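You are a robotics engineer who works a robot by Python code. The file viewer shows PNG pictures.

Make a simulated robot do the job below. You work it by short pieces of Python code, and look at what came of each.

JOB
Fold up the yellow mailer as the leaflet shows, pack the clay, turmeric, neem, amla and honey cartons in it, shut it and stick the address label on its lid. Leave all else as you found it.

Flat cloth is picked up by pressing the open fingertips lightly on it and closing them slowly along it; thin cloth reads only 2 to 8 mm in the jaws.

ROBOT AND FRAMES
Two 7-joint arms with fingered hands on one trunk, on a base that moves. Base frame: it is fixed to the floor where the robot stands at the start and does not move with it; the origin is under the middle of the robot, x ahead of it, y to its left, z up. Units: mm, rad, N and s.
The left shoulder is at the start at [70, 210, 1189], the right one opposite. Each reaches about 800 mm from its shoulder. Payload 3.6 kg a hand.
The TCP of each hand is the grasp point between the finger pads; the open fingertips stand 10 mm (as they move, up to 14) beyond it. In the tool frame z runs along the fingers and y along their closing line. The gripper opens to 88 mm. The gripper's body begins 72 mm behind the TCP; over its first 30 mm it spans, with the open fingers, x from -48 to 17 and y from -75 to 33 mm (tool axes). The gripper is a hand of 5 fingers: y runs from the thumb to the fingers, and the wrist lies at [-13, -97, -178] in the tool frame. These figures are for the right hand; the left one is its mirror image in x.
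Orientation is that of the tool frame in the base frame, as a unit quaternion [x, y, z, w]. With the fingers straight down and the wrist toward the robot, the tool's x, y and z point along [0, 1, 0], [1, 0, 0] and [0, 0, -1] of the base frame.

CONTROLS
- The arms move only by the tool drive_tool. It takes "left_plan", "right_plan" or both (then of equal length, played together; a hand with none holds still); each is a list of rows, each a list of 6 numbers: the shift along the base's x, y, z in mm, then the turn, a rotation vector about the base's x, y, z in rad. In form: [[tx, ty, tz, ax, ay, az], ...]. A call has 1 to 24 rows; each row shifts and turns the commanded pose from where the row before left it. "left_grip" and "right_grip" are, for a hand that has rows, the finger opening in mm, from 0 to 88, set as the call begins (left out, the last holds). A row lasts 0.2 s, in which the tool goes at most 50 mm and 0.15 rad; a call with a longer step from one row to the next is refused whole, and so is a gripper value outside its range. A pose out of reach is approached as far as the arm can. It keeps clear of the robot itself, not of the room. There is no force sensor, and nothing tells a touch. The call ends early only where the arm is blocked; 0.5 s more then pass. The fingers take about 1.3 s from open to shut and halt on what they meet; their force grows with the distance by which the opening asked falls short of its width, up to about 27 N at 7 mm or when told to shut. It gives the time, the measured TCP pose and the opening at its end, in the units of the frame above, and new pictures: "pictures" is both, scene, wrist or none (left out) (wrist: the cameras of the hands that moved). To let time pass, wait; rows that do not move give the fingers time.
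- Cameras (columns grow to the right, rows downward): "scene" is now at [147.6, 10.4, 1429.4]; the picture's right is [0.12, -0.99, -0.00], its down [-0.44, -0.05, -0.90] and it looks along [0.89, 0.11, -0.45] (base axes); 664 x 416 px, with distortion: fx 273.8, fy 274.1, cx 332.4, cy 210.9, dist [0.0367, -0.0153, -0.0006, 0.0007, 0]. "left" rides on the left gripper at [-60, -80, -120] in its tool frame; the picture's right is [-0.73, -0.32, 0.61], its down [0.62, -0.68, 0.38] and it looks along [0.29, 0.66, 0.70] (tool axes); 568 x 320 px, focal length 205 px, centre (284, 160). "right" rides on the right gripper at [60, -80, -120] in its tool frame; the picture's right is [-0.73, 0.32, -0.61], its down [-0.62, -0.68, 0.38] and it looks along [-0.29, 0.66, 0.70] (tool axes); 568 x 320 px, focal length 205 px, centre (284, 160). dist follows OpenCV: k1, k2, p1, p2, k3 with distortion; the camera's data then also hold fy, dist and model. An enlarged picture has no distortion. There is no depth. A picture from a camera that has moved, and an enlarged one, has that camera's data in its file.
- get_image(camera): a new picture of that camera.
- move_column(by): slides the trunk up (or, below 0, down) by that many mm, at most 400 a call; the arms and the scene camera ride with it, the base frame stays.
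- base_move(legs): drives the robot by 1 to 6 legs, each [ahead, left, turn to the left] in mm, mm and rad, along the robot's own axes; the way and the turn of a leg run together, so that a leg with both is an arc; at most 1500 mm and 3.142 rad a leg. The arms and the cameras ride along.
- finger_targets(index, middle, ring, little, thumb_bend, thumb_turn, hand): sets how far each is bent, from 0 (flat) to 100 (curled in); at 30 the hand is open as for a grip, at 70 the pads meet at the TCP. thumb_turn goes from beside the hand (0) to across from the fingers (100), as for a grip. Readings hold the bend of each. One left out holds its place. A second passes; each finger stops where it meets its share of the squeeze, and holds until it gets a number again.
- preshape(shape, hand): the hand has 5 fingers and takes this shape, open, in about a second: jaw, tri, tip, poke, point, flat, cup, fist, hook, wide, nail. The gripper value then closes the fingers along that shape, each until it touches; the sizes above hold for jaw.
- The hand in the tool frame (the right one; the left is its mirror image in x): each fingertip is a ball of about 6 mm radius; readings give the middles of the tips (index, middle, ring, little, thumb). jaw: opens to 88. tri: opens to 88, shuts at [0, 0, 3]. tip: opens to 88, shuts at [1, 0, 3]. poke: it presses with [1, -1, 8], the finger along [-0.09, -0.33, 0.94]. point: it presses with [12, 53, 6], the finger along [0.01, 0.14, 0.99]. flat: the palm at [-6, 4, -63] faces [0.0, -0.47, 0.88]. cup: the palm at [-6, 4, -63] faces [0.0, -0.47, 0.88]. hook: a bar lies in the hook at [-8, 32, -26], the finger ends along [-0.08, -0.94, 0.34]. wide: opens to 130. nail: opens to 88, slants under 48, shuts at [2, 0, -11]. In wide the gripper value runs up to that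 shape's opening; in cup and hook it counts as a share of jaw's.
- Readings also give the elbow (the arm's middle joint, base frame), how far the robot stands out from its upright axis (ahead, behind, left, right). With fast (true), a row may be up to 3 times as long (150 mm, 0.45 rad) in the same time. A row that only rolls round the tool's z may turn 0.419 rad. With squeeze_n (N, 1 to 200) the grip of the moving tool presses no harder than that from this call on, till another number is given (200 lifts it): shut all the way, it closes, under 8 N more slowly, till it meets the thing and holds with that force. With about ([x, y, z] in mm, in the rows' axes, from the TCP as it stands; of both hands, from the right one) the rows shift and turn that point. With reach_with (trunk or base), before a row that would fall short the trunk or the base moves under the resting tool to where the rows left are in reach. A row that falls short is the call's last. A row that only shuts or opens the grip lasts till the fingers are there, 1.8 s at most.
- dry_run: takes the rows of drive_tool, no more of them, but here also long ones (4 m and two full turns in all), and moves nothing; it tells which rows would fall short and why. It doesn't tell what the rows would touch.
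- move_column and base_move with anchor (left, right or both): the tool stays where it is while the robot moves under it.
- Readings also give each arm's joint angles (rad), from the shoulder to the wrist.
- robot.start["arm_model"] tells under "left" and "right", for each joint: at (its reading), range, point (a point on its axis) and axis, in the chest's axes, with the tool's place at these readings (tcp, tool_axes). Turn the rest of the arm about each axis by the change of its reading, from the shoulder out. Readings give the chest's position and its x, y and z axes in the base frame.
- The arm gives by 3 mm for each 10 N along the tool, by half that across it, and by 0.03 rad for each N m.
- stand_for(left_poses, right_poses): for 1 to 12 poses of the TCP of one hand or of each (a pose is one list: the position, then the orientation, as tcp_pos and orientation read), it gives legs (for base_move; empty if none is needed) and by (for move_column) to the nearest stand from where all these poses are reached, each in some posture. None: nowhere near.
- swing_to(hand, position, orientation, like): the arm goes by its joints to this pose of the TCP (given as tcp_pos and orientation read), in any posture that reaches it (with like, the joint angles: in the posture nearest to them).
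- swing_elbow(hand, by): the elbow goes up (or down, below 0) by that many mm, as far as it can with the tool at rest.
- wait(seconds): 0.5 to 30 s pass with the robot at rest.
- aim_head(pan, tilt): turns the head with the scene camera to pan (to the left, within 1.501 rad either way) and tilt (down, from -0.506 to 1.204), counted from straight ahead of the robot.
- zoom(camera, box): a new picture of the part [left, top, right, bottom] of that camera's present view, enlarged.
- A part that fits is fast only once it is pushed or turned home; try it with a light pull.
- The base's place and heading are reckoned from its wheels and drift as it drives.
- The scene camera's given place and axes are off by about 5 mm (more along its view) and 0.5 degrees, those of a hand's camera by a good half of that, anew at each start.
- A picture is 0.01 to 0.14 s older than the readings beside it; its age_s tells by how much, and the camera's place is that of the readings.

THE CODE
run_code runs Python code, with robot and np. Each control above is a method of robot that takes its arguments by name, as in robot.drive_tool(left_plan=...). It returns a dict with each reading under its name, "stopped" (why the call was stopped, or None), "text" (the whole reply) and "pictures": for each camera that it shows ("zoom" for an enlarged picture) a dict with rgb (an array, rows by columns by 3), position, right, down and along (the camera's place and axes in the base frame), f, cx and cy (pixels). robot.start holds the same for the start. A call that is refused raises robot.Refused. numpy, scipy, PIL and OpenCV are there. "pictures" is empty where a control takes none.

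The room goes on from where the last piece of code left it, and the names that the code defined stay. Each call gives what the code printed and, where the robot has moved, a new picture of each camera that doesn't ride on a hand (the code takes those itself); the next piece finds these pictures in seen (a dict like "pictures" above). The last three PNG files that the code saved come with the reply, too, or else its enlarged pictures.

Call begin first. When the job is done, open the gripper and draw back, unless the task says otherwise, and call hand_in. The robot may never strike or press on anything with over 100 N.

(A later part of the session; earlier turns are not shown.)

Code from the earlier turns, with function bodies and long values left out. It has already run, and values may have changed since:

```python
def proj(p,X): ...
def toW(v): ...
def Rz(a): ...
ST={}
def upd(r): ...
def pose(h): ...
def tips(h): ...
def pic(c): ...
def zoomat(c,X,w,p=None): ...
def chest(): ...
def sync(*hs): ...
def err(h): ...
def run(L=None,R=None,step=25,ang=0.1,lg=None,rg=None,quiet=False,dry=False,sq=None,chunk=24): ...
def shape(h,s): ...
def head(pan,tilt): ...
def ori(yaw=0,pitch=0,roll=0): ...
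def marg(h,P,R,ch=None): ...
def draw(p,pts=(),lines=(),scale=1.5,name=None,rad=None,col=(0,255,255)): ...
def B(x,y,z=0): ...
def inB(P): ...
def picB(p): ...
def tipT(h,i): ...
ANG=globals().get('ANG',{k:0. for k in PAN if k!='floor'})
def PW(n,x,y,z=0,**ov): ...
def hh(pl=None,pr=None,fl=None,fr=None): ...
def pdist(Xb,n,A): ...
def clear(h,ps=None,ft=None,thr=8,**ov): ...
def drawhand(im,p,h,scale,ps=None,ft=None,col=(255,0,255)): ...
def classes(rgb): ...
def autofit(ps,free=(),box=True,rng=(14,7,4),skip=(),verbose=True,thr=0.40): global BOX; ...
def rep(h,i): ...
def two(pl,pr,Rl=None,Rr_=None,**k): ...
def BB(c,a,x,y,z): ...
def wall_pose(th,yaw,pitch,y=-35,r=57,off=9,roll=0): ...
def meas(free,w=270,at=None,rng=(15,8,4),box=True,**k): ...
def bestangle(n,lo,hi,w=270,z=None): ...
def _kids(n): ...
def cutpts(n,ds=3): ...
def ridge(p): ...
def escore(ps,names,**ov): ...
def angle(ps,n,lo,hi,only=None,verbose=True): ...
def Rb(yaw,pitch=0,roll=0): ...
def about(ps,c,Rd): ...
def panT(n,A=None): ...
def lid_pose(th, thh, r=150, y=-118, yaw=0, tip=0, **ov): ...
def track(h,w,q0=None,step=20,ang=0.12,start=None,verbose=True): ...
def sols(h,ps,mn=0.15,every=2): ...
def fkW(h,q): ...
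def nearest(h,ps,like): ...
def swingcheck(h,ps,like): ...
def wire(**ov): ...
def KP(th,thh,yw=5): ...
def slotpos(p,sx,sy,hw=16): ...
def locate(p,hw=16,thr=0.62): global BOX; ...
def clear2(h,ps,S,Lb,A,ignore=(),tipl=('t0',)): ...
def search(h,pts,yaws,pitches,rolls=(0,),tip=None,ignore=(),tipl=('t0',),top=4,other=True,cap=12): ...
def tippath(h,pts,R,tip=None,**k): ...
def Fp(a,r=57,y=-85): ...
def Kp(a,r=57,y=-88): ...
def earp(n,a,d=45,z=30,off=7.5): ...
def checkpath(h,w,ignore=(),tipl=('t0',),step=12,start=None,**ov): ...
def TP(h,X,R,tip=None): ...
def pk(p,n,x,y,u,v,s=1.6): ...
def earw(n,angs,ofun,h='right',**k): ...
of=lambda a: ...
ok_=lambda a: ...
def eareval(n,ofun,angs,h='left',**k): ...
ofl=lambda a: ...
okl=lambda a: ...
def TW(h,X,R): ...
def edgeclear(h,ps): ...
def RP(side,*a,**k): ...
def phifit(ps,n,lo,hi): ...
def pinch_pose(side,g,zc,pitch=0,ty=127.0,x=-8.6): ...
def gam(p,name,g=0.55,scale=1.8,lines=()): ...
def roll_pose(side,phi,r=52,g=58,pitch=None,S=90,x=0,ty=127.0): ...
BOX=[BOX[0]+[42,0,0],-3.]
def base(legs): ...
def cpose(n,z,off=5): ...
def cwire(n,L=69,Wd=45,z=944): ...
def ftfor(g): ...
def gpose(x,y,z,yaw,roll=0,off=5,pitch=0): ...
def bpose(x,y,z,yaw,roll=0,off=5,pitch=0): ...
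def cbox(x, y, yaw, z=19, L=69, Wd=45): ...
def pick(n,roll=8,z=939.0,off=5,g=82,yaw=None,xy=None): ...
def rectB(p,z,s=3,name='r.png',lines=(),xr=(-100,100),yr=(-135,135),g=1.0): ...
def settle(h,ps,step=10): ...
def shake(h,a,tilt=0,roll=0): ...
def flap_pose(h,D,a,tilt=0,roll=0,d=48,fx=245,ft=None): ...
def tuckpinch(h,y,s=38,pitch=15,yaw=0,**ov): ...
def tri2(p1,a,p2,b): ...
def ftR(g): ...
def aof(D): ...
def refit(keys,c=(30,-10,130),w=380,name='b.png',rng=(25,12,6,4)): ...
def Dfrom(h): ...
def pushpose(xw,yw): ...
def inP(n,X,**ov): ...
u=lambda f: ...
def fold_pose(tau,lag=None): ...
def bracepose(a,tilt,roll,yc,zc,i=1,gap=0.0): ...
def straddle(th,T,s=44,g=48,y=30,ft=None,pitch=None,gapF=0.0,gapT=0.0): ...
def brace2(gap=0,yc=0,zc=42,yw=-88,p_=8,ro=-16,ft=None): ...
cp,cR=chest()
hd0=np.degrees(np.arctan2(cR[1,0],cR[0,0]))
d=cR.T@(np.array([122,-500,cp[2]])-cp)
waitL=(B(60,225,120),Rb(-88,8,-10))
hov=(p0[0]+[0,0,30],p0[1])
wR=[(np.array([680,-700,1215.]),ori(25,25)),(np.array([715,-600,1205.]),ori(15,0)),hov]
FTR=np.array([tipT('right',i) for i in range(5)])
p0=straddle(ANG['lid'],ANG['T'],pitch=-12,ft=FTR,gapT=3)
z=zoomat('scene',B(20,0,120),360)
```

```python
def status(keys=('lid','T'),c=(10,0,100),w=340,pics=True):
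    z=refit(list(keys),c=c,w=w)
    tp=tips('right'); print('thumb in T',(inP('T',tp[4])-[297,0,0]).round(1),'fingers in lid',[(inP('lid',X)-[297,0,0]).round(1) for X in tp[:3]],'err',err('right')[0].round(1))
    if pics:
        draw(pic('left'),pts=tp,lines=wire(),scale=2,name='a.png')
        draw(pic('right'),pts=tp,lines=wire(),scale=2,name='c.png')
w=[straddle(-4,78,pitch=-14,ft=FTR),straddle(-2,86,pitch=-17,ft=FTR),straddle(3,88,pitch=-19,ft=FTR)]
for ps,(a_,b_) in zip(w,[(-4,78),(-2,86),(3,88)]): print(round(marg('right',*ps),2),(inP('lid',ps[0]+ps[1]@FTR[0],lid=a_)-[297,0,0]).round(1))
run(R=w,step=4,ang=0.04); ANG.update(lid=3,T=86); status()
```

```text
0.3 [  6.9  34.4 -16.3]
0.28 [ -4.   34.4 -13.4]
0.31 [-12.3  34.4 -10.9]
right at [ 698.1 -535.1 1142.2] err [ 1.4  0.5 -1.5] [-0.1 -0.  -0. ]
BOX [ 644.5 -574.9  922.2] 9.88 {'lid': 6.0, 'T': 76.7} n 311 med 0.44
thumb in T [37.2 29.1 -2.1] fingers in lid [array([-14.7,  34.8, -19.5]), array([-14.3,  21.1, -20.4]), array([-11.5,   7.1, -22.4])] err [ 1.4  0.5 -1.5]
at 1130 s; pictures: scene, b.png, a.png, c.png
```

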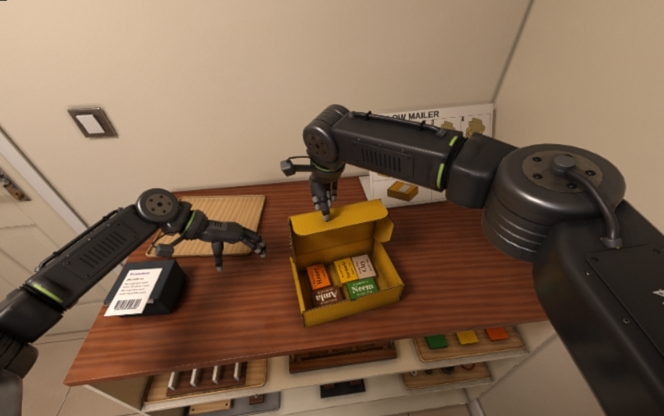

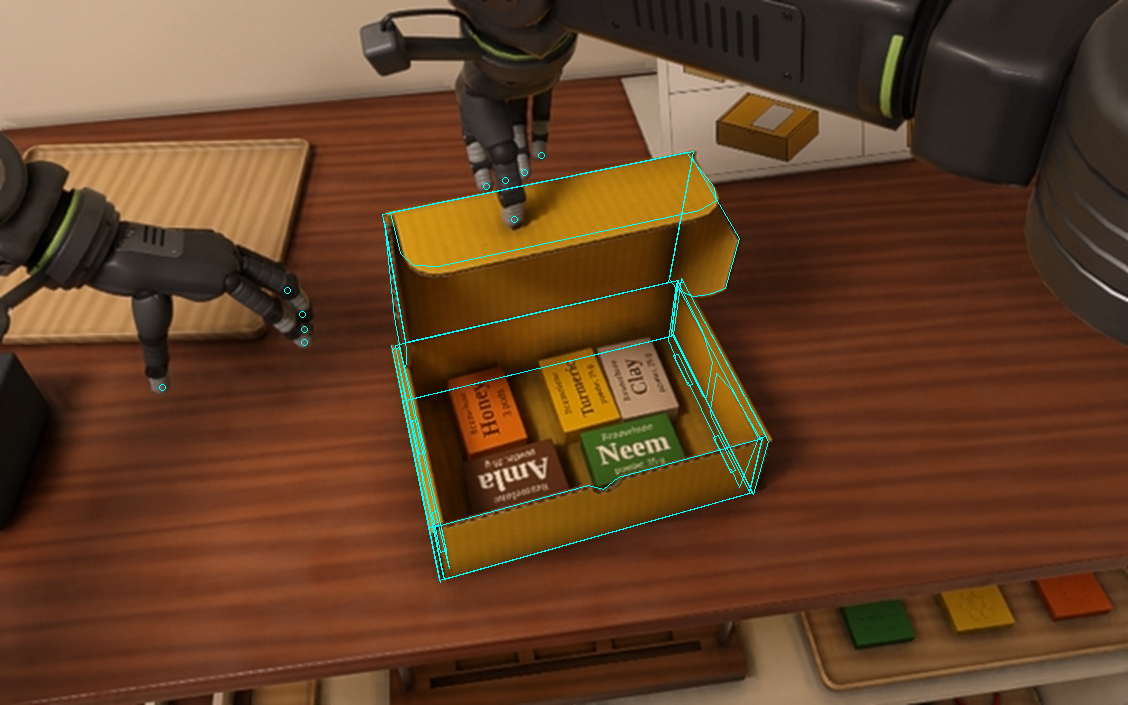

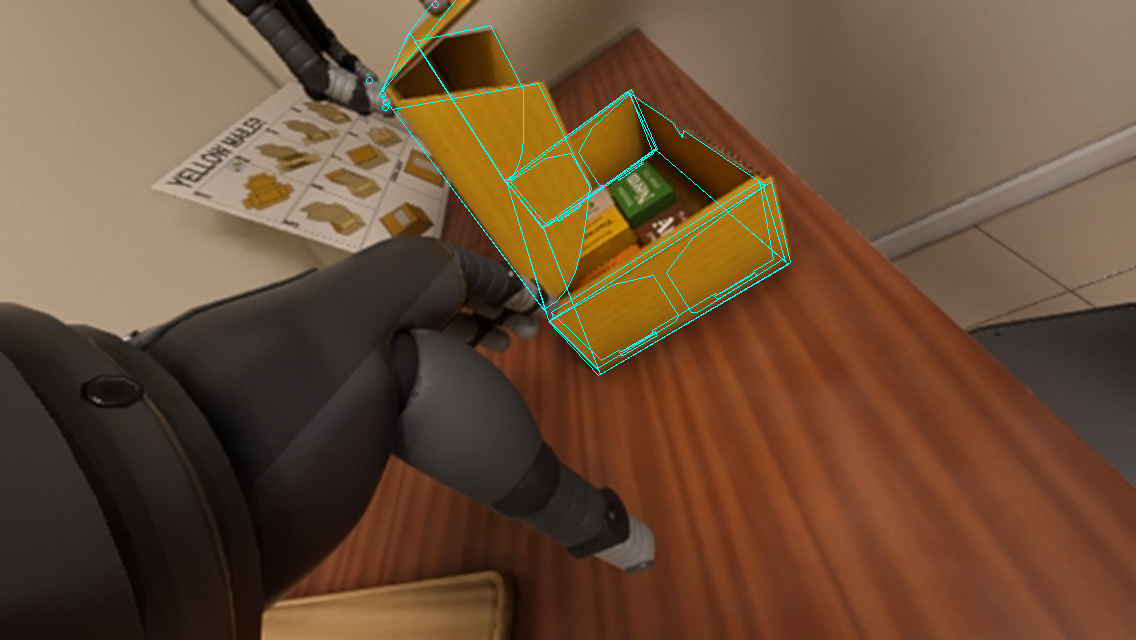

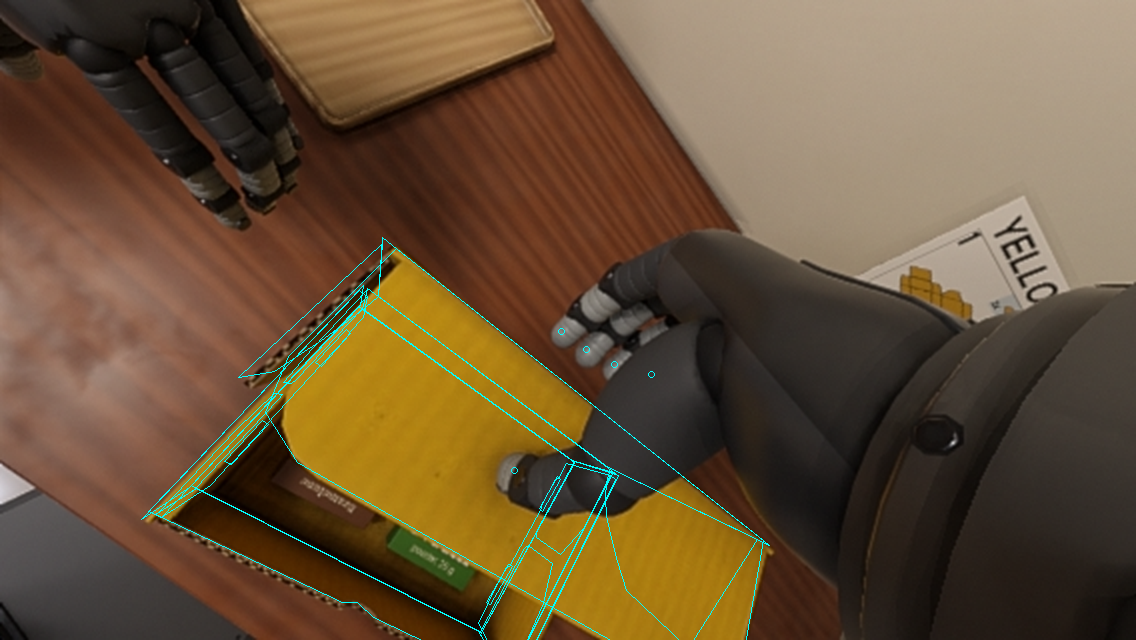

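```python
w=[straddle(10,86,pitch=-20,ft=FTR)]+[straddle(th,T_,ft=FTR,s=43) for th,T_ in[(15,85),(22,84),(29,84),(36,84)]]
track('right',w)
run(R=w,step=5,ang=0.04); ANG.update(lid=36,T=84); status(keys=('lid',))
```

```text
[ 678. -539. 1138.] marg 0.22 jump 0.11 [ 1.71 -0.02 -1.81  1.13  1.6  -1.19  0.75]
   [ 666. -541. 1133.] marg 0.30 jump 0.12 [ 1.76  0.02 -1.88  1.24  1.62 -1.11  0.83]
   [ 650. -544. 1126.] marg 0.40 jump 0.23 [ 1.79  0.1  -1.92  1.48  1.44 -1.02  1.04]
   [ 635. -547. 1117.] marg 0.43 jump 0.12 [ 1.8   0.17 -1.96  1.67  1.21 -0.97  1.27]
   [ 620. -549. 1106.] marg 0.44 jump 0.14 [ 1.79  0.22 -2.    1.83  0.94 -0.97  1.51]
right at [ 620.3 -549.  1107.7] err [-0.   0.   1.8] [-0.  -0.3  0.1]
BOX [ 636.3 -576.1  922.2] 10.84 {'lid': 30.1} n 237 med 0.44
thumb in T [48.3 31.4  1.1] fingers in lid [array([-22.5,  33.9,  -3.8]), array([-22.4,  20.3,  -3.1]), array([-20.3,   6.2,  -4.8])] err [-0.   0.   1.8]
at 1140 s; pictures: scene, b.png, a.png, c.png
```

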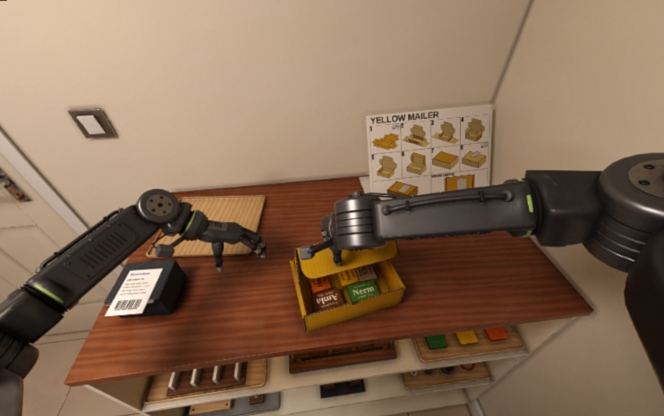

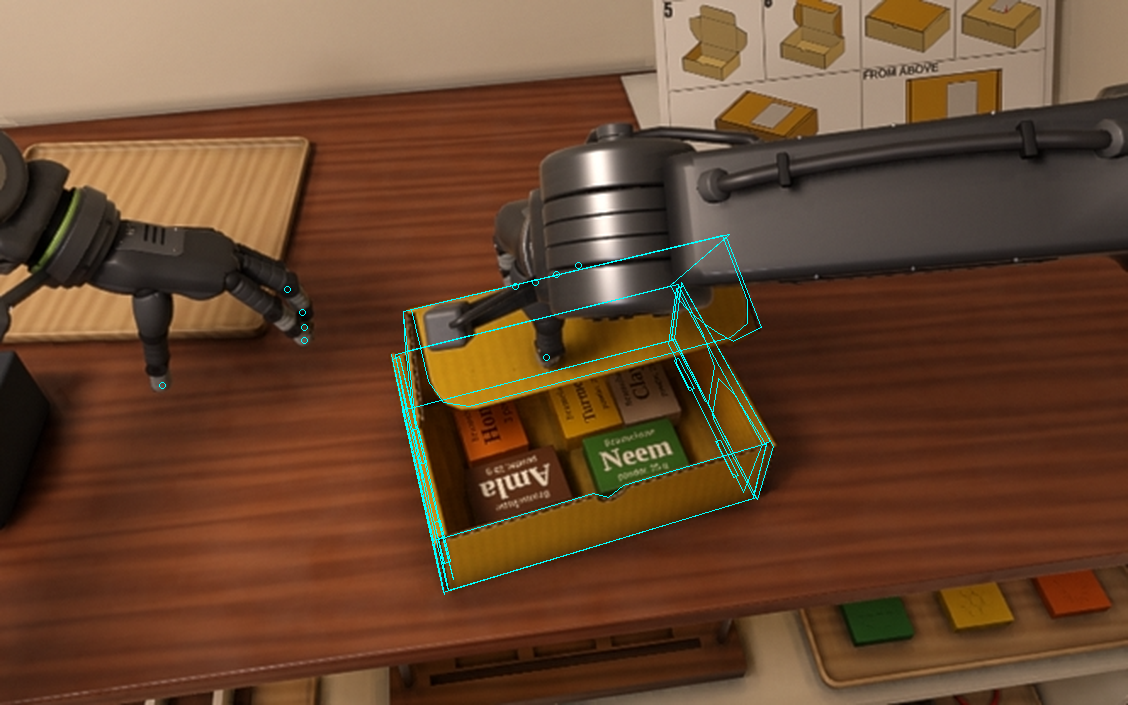

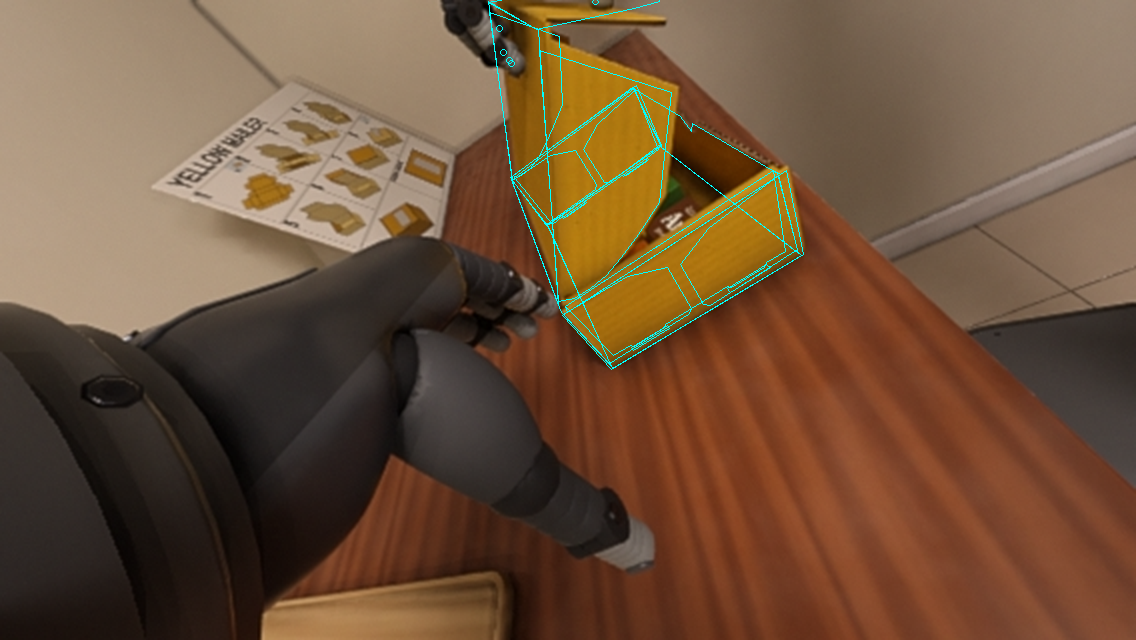

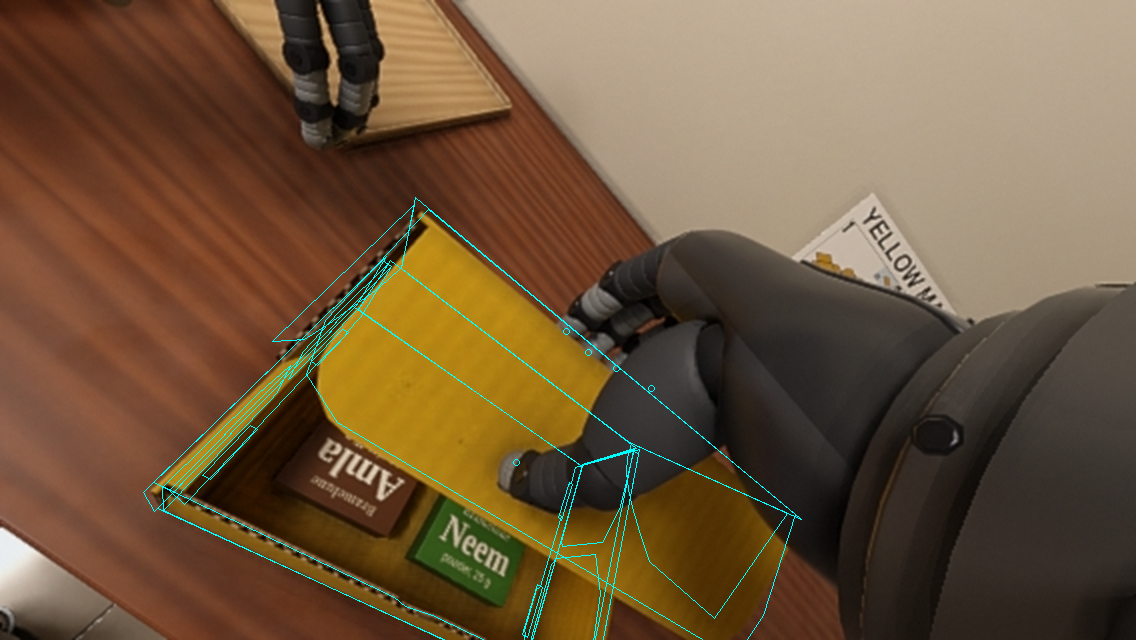

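```python
ANG.update(lid=31,T=91)
z1=zoomat('scene',B(40,-110,85),100); gam(z1,'a.png',0.65,1.6)
z2=zoomat('scene',B(40,110,85),100); gam(z2,'b.png',0.65,1.6)
z3=zoomat('left',B(40,110,85),160); gam(z3,'c.png',0.8,1.6)
print(ST['right_joint angles'],toW(ST['right_elbow']).round())
```

```text
[1.669, 0.258, -1.861, 1.841, 0.881, -1.086, 1.421] [ 417. -843. 1361.]
at 1143 s; pictures: a.png, b.png, c.png
```

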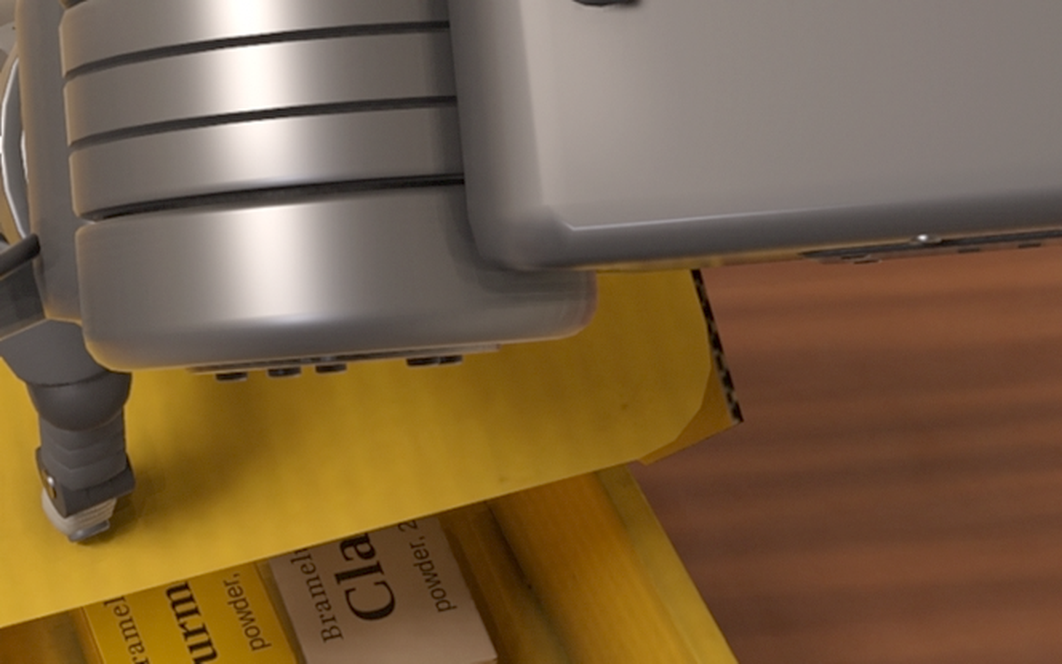

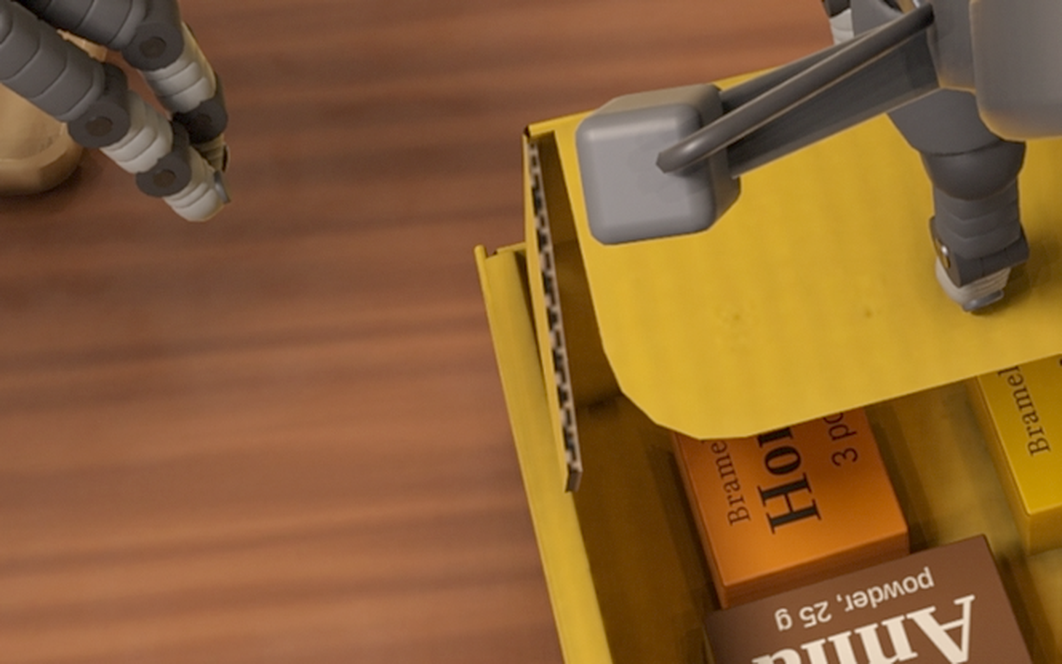

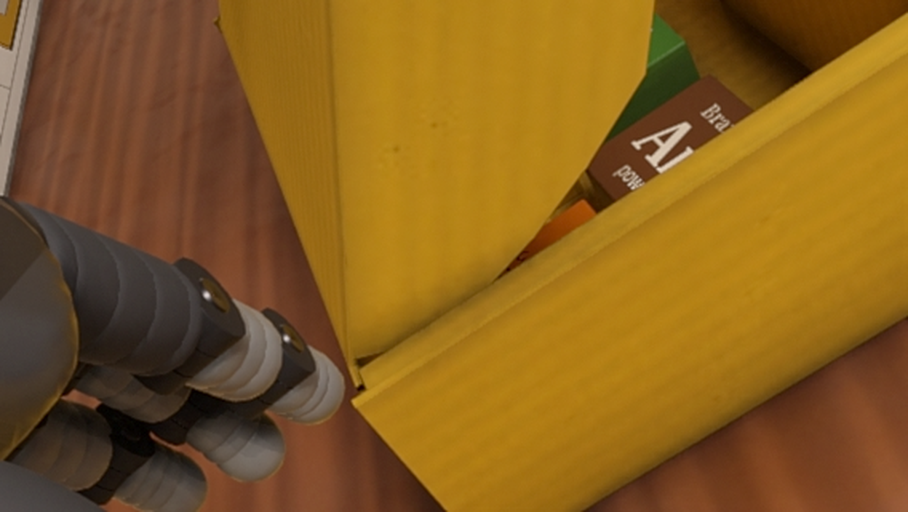

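```python
for th in (29,31,33):
    print(th,[(D,(proj(z1,PW('DR',269,-169,-0.7,lid=th,DR=D))[0]*1.6).round()) for D in (79,84,88)])
for th in (29,31,33):
    print(th,[(D,(proj(z2,PW('DL',269,169,-0.7,lid=th,DL=D))[0]*1.6).round()) for D in (80,84,88)], (proj(z2,PW('lid',297,107.5,-0.7,lid=th))[0]*1.6).round())
gam(z1,'a.png',0.65,1.6,lines=wire(DR=85)); gam(z2,'b.png',0.65,1.6,lines=wire(DL=87))
```

```text
29 [(79, array([748., 377.])), (84, array([727., 387.])), (88, array([709., 393.]))]
31 [(79, array([752., 398.])), (84, array([730., 408.])), (88, array([712., 415.]))]
33 [(79, array([754., 419.])), (84, array([733., 429.])), (88, array([715., 436.]))]
29 [(80, array([519., 441.])), (84, array([542., 438.])), (88, array([564., 434.]))] [506.  91.]
31 [(80, array([524., 464.])), (84, array([547., 461.])), (88, array([569., 457.]))] [512. 118.]
33 [(80, array([529., 486.])), (84, array([552., 484.])), (88, array([574., 480.]))] [518. 144.]
at 1143 s; pictures: a.png, b.png
```

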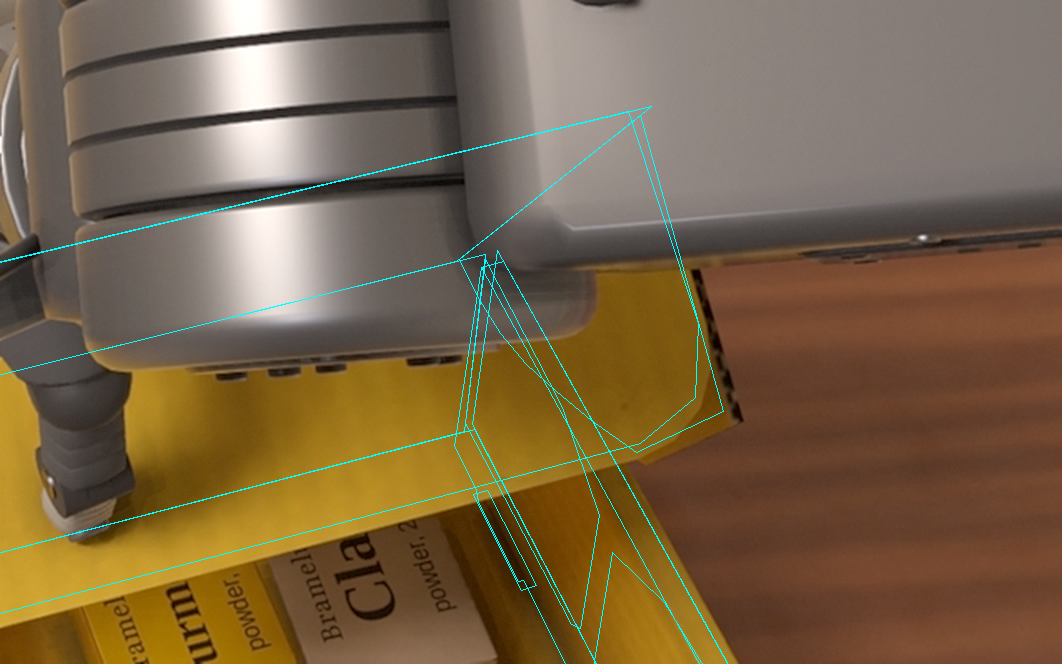

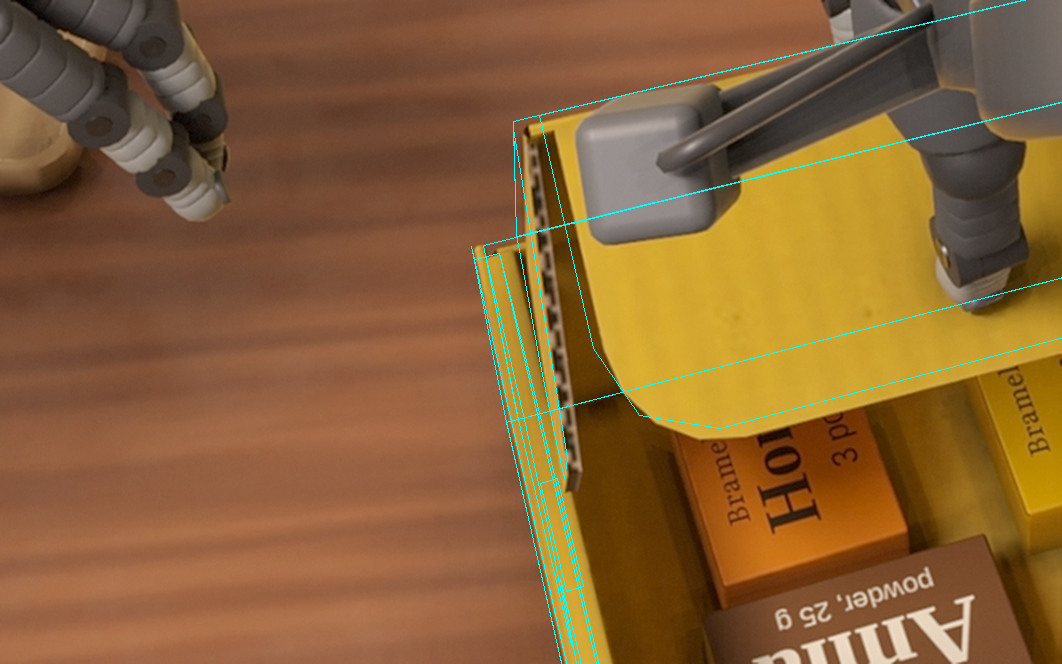

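```python
ANG.update(lid=32,T=92,DR=84,DL=87); ex=Rz(BOX[1])@[1,0,0]; ey=Rz(BOX[1])@[0,1,0]
w=[straddle(th,T_,ft=FTR,s=44) for th,T_ in[(38,90),(45,88),(52,88)]]
track('right',w)
run(R=w,step=5,ang=0.04); ANG.update(lid=51,T=90,DR=88,DL=88); status(keys=('lid','T'),c=(-10,0,80),w=300)
```

```text
[ 608. -551. 1100.] marg 0.33 jump 0.19 [ 1.66  0.29 -1.92  1.94  0.69 -1.08  1.56]
   [ 596. -554. 1088.] marg 0.30 jump 0.22 [ 1.66  0.29 -2.02  2.04  0.46 -1.12  1.76]
   [ 585. -556. 1073.] marg 0.20 jump 0.13 [ 1.58  0.31 -2.07  2.1   0.21 -1.21  1.87]
right at [ 583.6 -555.2 1072.2] err [-1.6  0.6 -0.8] [-0.1  0.  -0. ]
BOX [ 634.8 -576.4  922.2] 10.47 {'lid': 49.8, 'T': 77.3} n 202 med 0.37
thumb in T [50.7 29.9  3.2] fingers in lid [array([-20.3,  35. ,  -2.7]), array([-20.4,  21.4,  -2.3]), array([-17.1,   6.9,  -3.7])] err [-1.6  0.6 -0.8]
at 1151 s; pictures: scene, b.png, a.png, c.png
```

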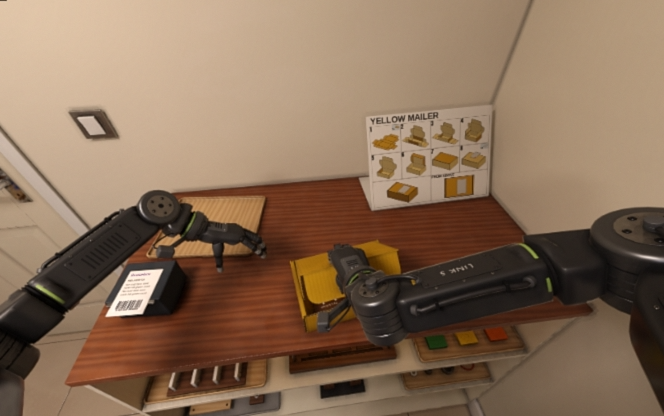

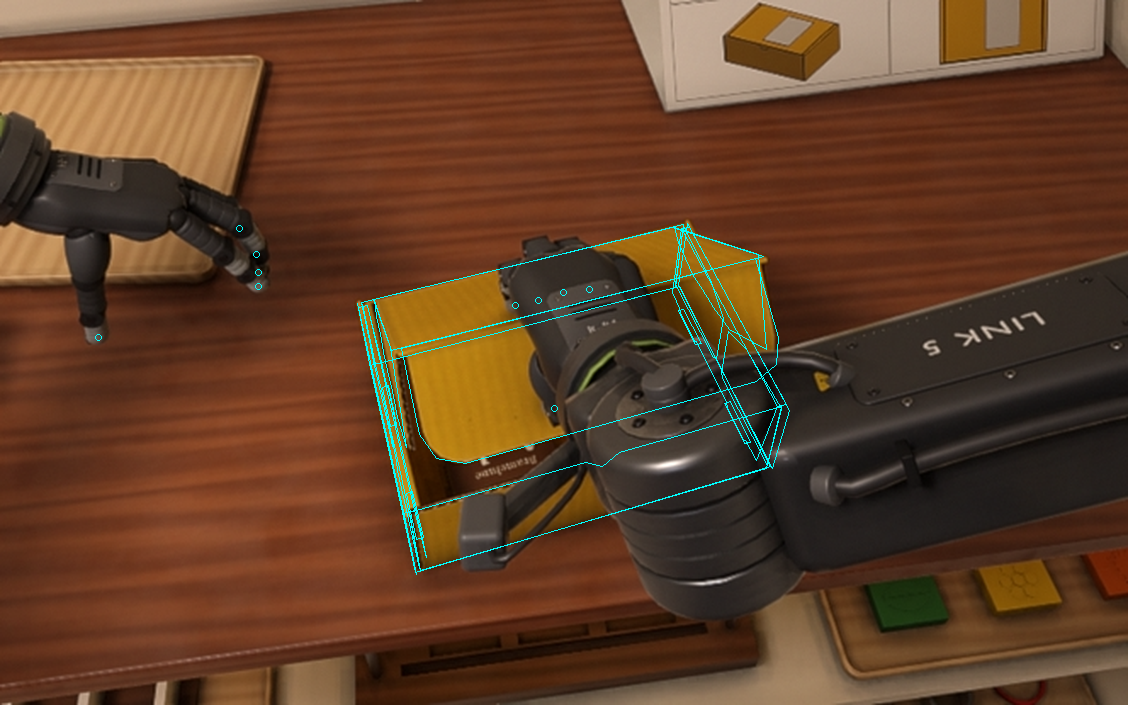

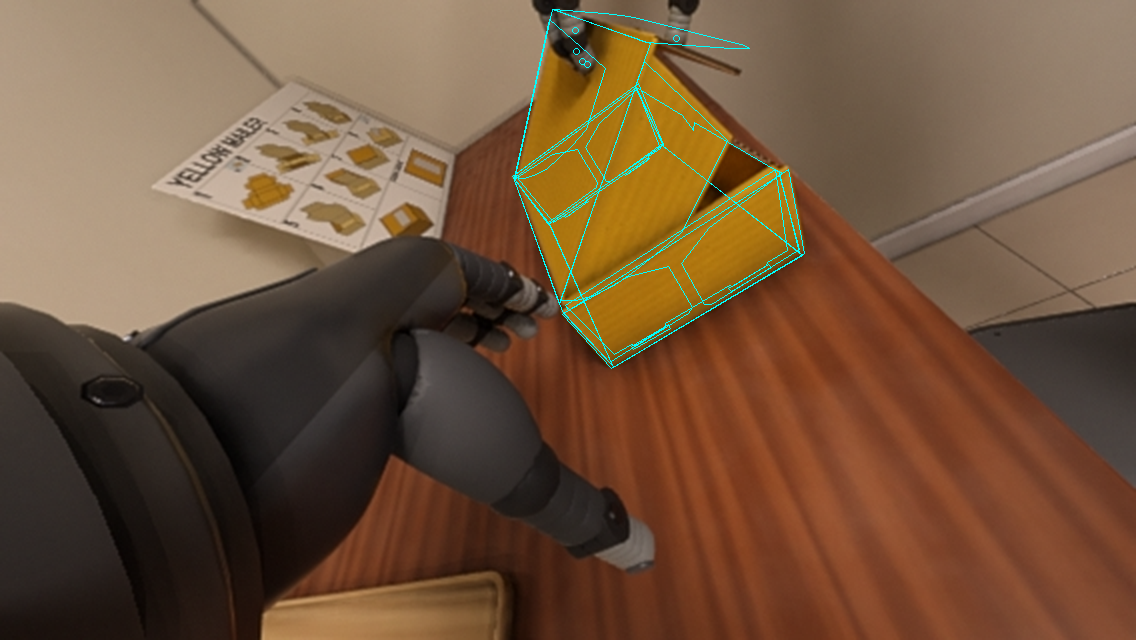

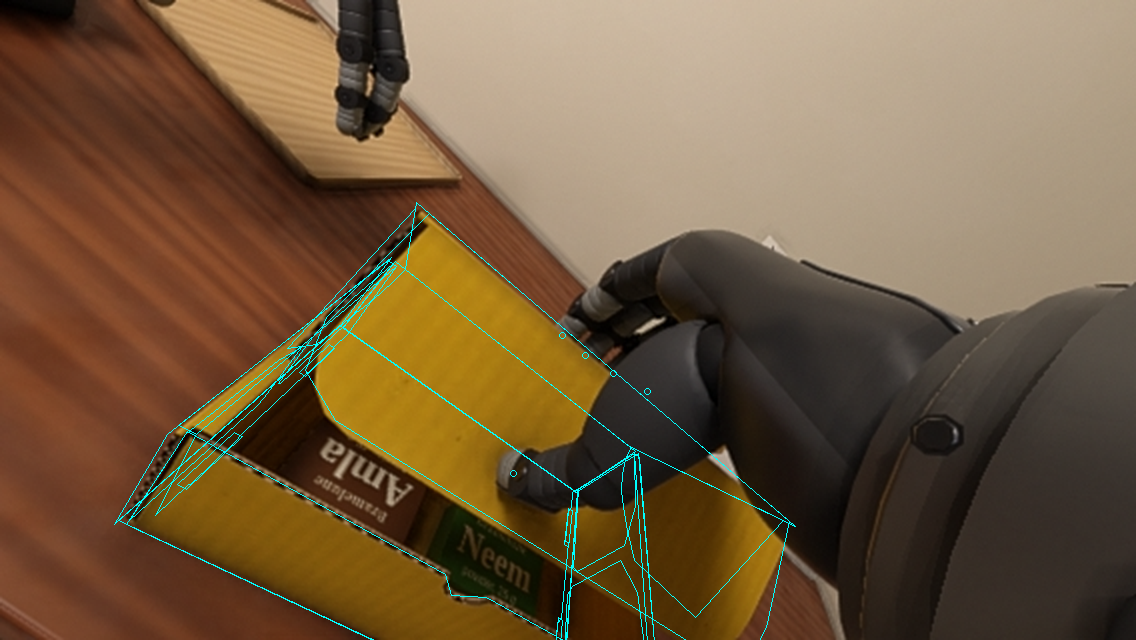

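```python
ANG.update(lid=51,T=90); ex=Rz(BOX[1])@[1,0,0]; ey=Rz(BOX[1])@[0,1,0]
FTL=np.array([tipT('left',i) for i in range(5)])
bp=brace2(ft=FTL,yw=-89,yc=-3,gap=0.5); print(brace2.xs,[inB(bp[0]+bp[1]@FTL[i]).round() for i in(0,4)])
w=[(B(115,215,95),bp[1]),(bp[0]+ex*22+ey*80+[0,0,25],bp[1]),(bp[0]+ex*14+[0,0,3],bp[1])]
o=track('left',w+[bp]); m=checkpath('left',w)
wr=[straddle(th,T_,ft=FTR,s=s__) for th,T_,s__ in[(55,96,43),(57,106,42),(63,106,42),(69,106,42)]]
print('R'); track('right',wr); print([hh(bp,ps) for ps in wr])
if m>5:
    run(L=w,step=20); run(L=[bp],step=4); print([inB(X).round(1) for X in tips('left')[[0,4]]])
    status(keys=('lid',),c=(-10,0,80),w=300)
```

```text
[85.  87.6] [array([86., -3., 42.]), array([88., 95., 28.])]
   [ 709. -344. 1017.] marg 0.07 jump 0.16 [ 0.83  0.84 -0.82  1.09  1.92 -1.34 -1.1 ]
   [ 722. -432.  983.] marg 0.09 jump 0.05 [ 0.88  0.62 -0.87  0.96  1.81 -1.25 -1.07]
   [ 729. -512.  961.] marg 0.18 jump 0.05 [ 0.93  0.4  -0.89  0.76  1.73 -1.18 -1.07]
   [ 715. -515.  958.] marg 0.28 jump 0.12 [ 0.9   0.45 -0.94  0.88  1.76 -1.13 -1.02]
    ((58.7, 'SL', 't0'), 156, 0.39)
    ((23.8, 'K', 't0'), 139, 0.41)
    ((16.2, 'K', 't0'), 119, 0.49)
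R
   [ 585. -555. 1063.] marg 0.16 jump 0.09 [ 1.48  0.34 -2.03  2.08  0.09 -1.25  1.83]
   [ 590. -555. 1054.] marg 0.18 jump 0.03 [ 1.45  0.33 -2.03  2.05  0.08 -1.23  1.83]
   [ 584. -556. 1042.] marg 0.12 jump 0.21 [ 1.37  0.34 -2.07  2.05 -0.13 -1.29  1.89]
   [ 580. -556. 1028.] marg 0.08 jump 0.20 [ 1.28  0.35 -2.1   2.02 -0.33 -1.33  1.93]
[(106.9, 'palm', 't0'), (99.0, 'palm', 'f1'), (103.5, 'palm', 'f1'), (107.8, 'palm', 'f1')]
left at [ 728.7 -512.8  960.5] err [-0.2 -0.7 -0.5] [0.  0.2 0.6]
left at [ 716.  -515.5  957.3] err [ 0.9 -0.8 -0.7] [0.  0.1 0.6]
[array([86.9, -4. , 41.3]), array([88.5, 94.4, 27.5])]
BOX [ 634.8 -575.9  922.2] 10.39 {'lid': 49.9} n 186 med 0.27
thumb in T [50.8 30.7 -8.6] fingers in lid [array([-20.2,  34.1,  -2.6]), array([-20.3,  20.5,  -2.2]), array([-17.1,   6. ,  -3.5])] err [-1.8  0.1 -1. ]
at 1160 s; pictures: scene, b.png, a.png, c.png
```

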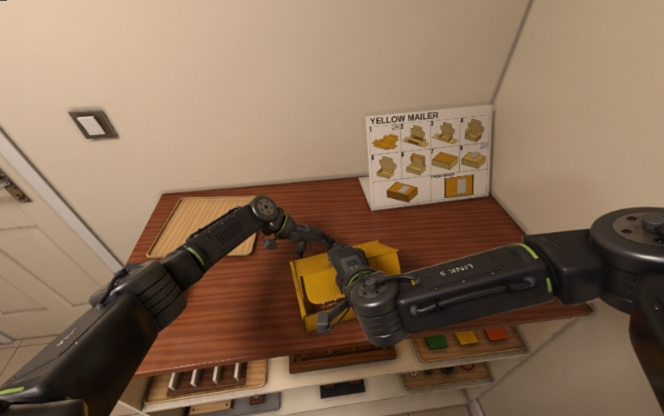

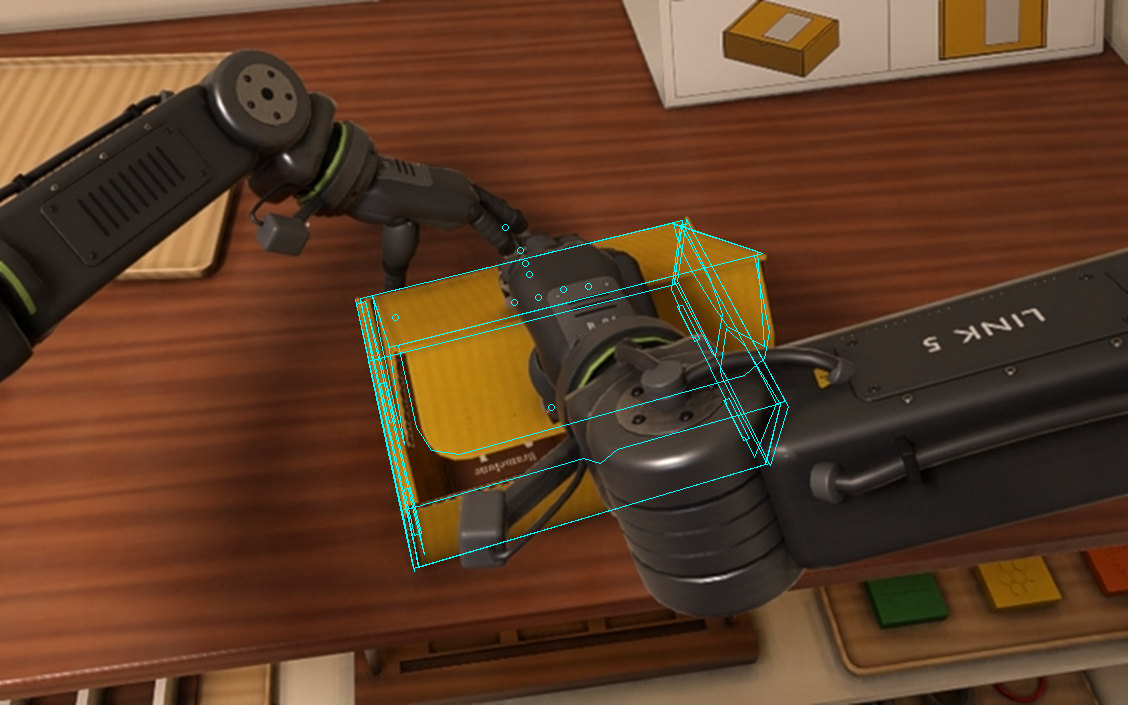

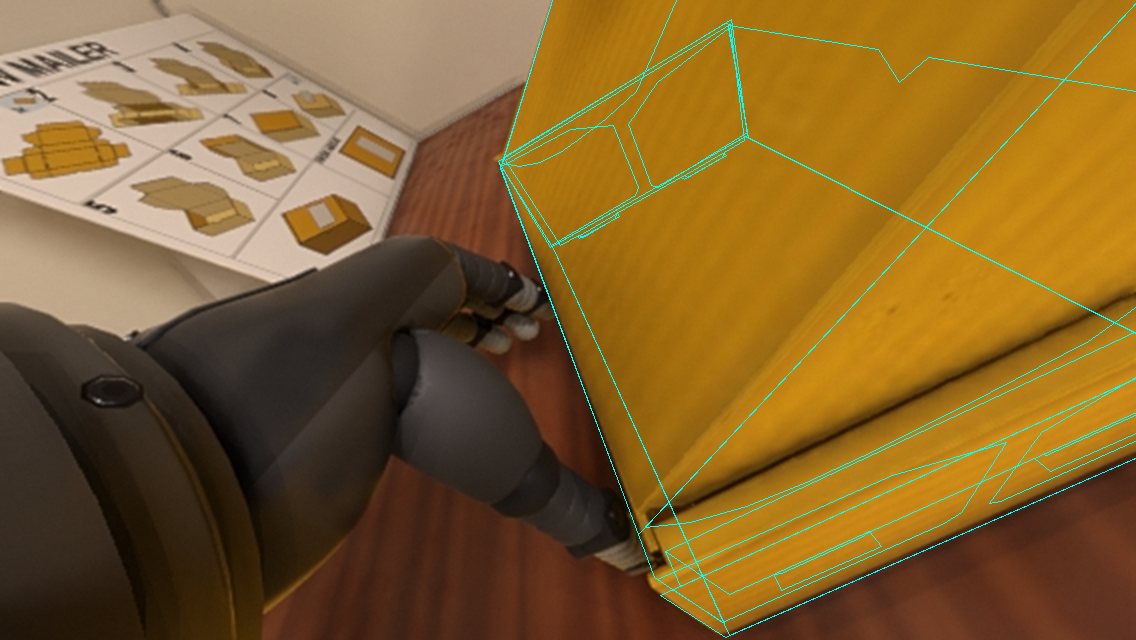

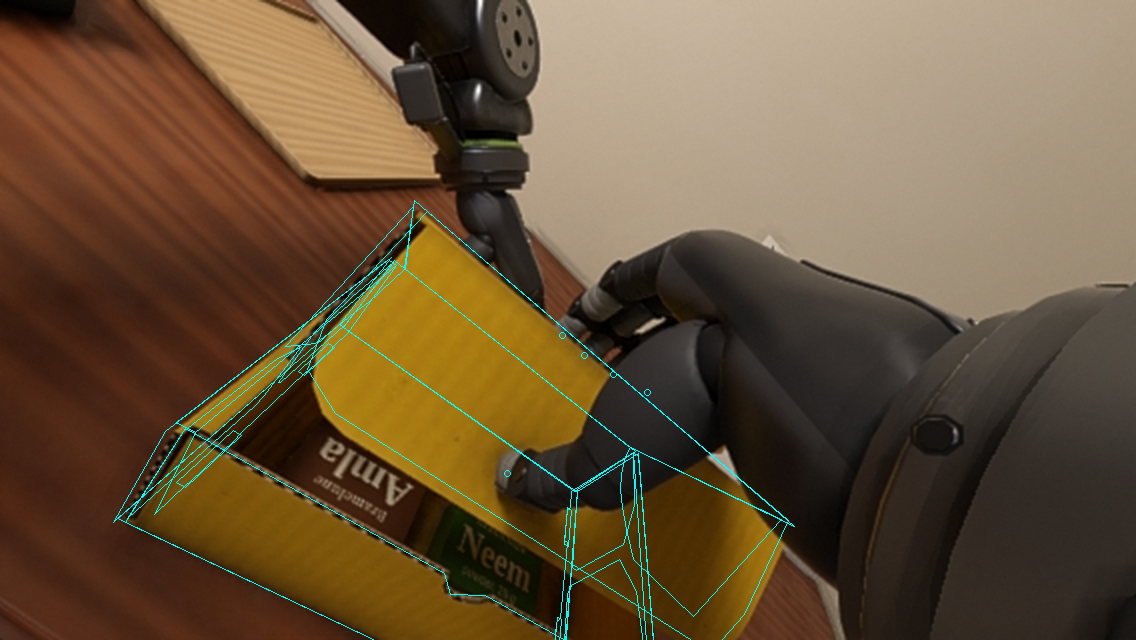

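```python
print(ST['right_joint angles'],toW(ST['right_elbow']).round())
for ps in (wr[1],wr[3],(B(-55,30,66),Rb(0,42))): sols('right',ps,0.05,every=2); print()
r=run(R=wr,dry=True,step=100,ang=0.3)
```

```text
[1.485, 0.354, -1.977, 2.105, 0.185, -1.244, 1.759] [ 405. -871. 1306.]
   [ 1.86  0.01 -2.45  2.05  0.17 -1.17  2.4 ] 0.12 [ 433. -777. 1408.]
   [ 1.76  0.12 -2.34  2.05  0.15 -1.19  2.23] 0.22 [ 430. -808. 1380.]
   [ 1.64  0.21 -2.23  2.05  0.12 -1.21  2.07] 0.2 [ 423. -834. 1348.]
   [ 1.52  0.29 -2.1   2.05  0.09 -1.23  1.91] 0.19 [ 412. -855. 1313.]
   [ 1.38  0.36 -1.96  2.05  0.06 -1.24  1.75] 0.17 [ 398. -869. 1277.]
   [ 1.23  0.4  -1.81  2.05  0.03 -1.25  1.59] 0.17 [ 380. -877. 1240.]
   [ 1.08  0.43 -1.65  2.05 -0.01 -1.25  1.43] 0.17 [ 360. -878. 1203.]
   [ 0.92  0.42 -1.49  2.05 -0.04 -1.24  1.27] 0.17 [ 338. -873. 1168.]
   [ 0.76  0.4  -1.33  2.05 -0.07 -1.23  1.11] 0.18 [ 315. -860. 1135.]
   [ 0.61  0.36 -1.18  2.05 -0.11 -1.22  0.95] 0.19 [ 291. -842. 1106.]
   [ 0.47  0.29 -1.04  2.05 -0.13 -1.2   0.78] 0.21 [ 268. -817. 1082.]
   [ 0.35  0.21 -0.91  2.05 -0.16 -1.18  0.62] 0.23 [ 245. -788. 1063.]
   [ 0.24  0.11 -0.79  2.05 -0.18 -1.15  0.46] 0.26 [ 224. -754. 1050.]
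   [ 0.14  0.   -0.69  2.05 -0.2  -1.13  0.29] 0.29 [ 205. -718. 1043.]
   [ 0.05 -0.11 -0.6   2.05 -0.21 -1.09  0.13] 0.29 [ 188. -679. 1042.]
   [-0.03 -0.24 -0.52  2.05 -0.21 -1.06 -0.04] 0.17 [ 175. -640. 1048.]

   [ 1.21  0.38 -2.02  2.02  2.78  1.31 -1.29] 0.08 [ 379. -871. 1228.]
   [ 1.07  0.43 -1.87  2.02  2.74  1.25 -1.43] 0.12 [ 355. -879. 1196.]
   [ 0.91  0.46 -1.7   2.02  2.7   1.19 -1.58] 0.16 [ 328. -881. 1164.]
   [ 0.75  0.47 -1.53  2.02  2.67  1.13 -1.73] 0.19 [ 300. -876. 1134.]
   [ 0.59  0.45 -1.36  2.02  2.65  1.06 -1.88] 0.21 [ 272. -864. 1107.]
   [ 0.44  0.41 -1.2   2.02  2.65  0.98 -2.03] 0.22 [ 243. -846. 1083.]
   [ 0.3   0.35 -1.05  2.02  2.66  0.91 -2.2 ] 0.21 [ 216. -822. 1064.]
   [ 0.17  0.27 -0.91  2.02  2.68  0.84 -2.37] 0.18 [ 190. -792. 1049.]
   [ 0.06  0.17 -0.79  2.02  2.72  0.78 -2.56] 0.14 [ 167. -759. 1039.]
   [-0.04  0.06 -0.68  2.02  2.78  0.72 -2.76] 0.08 [ 148. -723. 1035.]
   [ 1.35  0.3  -2.17  2.02 -0.3  -1.36  2.  ] 0.05 [ 400. -856. 1260.]
   [ 1.21  0.38 -2.02  2.02 -0.36 -1.31  1.86] 0.1 [ 379. -871. 1228.]
   [ 1.07  0.43 -1.87  2.02 -0.4  -1.25  1.71] 0.16 [ 355. -879. 1196.]
   [ 0.91  0.46 -1.7   2.02 -0.44 -1.19  1.56] 0.22 [ 328. -881. 1164.]
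   [ 0.75  0.47 -1.53  2.02 -0.47 -1.13  1.42] 0.29 [ 300. -876. 1134.]
   [ 0.59  0.45 -1.36  2.02 -0.49 -1.06  1.26] 0.36 [ 272. -864. 1107.]
   [ 0.44  0.41 -1.2   2.02 -0.49 -0.98  1.11] 0.43 [ 243. -846. 1083.]
   [ 0.3   0.35 -1.05  2.02 -0.49 -0.91  0.94] 0.5 [ 216. -822. 1064.]
   [ 0.17  0.27 -0.91  2.02 -0.46 -0.84  0.77] 0.5 [ 190. -792. 1049.]
   [ 0.06  0.17 -0.79  2.02 -0.42 -0.78  0.58] 0.5 [ 167. -759. 1039.]
   [-0.04  0.06 -0.68  2.02 -0.36 -0.72  0.38] 0.47 [ 148. -723. 1035.]
   [-0.12 -0.05 -0.58  2.02 -0.27 -0.67  0.15] 0.35 [ 133. -685. 1037.]
   [-0.2  -0.18 -0.49  2.02 -0.17 -0.64 -0.09] 0.23 [ 122. -646. 1044.]
   [-0.26 -0.31 -0.41  2.02 -0.05 -0.62 -0.34] 0.1 [ 115. -607. 1057.]

   [ 1.06  0.37 -2.05  1.88  2.52  1.3  -1.2 ] 0.11 [ 360. -863. 1187.]
   [ 0.92  0.42 -1.89  1.88  2.46  1.22 -1.32] 0.2 [ 333. -871. 1160.]
   [ 0.77  0.45 -1.72  1.88  2.41  1.12 -1.44] 0.29 [ 304. -872. 1134.]
   [ 0.62  0.46 -1.54  1.88  2.37  1.02 -1.56] 0.39 [ 274. -866. 1110.]
   [ 0.47  0.44 -1.37  1.88  2.34  0.92 -1.69] 0.49 [ 243. -855. 1088.]
   [ 0.32  0.4  -1.2   1.88  2.32  0.82 -1.82] 0.54 [ 214. -837. 1069.]
   [ 0.19  0.35 -1.05  1.88  2.33  0.71 -1.96] 0.53 [ 186. -814. 1054.]
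   [ 0.07  0.27 -0.9   1.88  2.36  0.61 -2.12] 0.5 [ 161. -786. 1044.]
   [-0.03  0.18 -0.77  1.88  2.43  0.51 -2.32] 0.43 [ 139. -754. 1037.]
   [-0.12  0.07 -0.65  1.88  2.56  0.42 -2.58] 0.3 [ 122. -719. 1036.]
   [-0.2  -0.04 -0.55  1.88  2.78  0.36 -2.92] 0.09 [ 108. -682. 1039.]
   [ 1.06  0.37 -2.05  1.88 -0.62 -1.3   1.94] 0.11 [ 360. -863. 1187.]
   [ 0.92  0.42 -1.89  1.88 -0.68 -1.22  1.82] 0.2 [ 333. -871. 1160.]
   [ 0.77  0.45 -1.72  1.88 -0.73 -1.12  1.7 ] 0.29 [ 304. -872. 1134.]
   [ 0.62  0.46 -1.54  1.88 -0.77 -1.02  1.58] 0.39 [ 274. -866. 1110.]
   [ 0.47  0.44 -1.37  1.88 -0.8  -0.92  1.46] 0.49 [ 243. -855. 1088.]
   [ 0.32  0.4  -1.2   1.88 -0.82 -0.82  1.33] 0.6 [ 214. -837. 1069.]
   [ 0.19  0.35 -1.05  1.88 -0.81 -0.71  1.18] 0.63 [ 186. -814. 1054.]
   [ 0.07  0.27 -0.9   1.88 -0.78 -0.61  1.02] 0.63 [ 161. -786. 1044.]
   [-0.03  0.18 -0.77  1.88 -0.71 -0.51  0.82] 0.58 [ 139. -754. 1037.]
   [-0.12  0.07 -0.65  1.88 -0.58 -0.42  0.56] 0.47 [ 122. -719. 1036.]
   [-0.2  -0.04 -0.55  1.88 -0.37 -0.36  0.23] 0.36 [ 108. -682. 1039.]
   [-0.27 -0.16 -0.45  1.88 -0.06 -0.33 -0.2 ] 0.24 [ 100. -645. 1046.]
   [-0.32 -0.29 -0.35  1.88  0.26 -0.34 -0.64] 0.11 [  97. -608. 1059.]

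every row is in reach
right fingertips at the last pose, as now bent (base frame): [[747.0, -328.0, 1043.0], [753.0, -341.0, 1043.0], [758.0, -354.0, 1045.0], [757.0, -370.0, 1051.0], [706.0, -356.0, 1008.0]]
at 1163 s; pictures: scene
```

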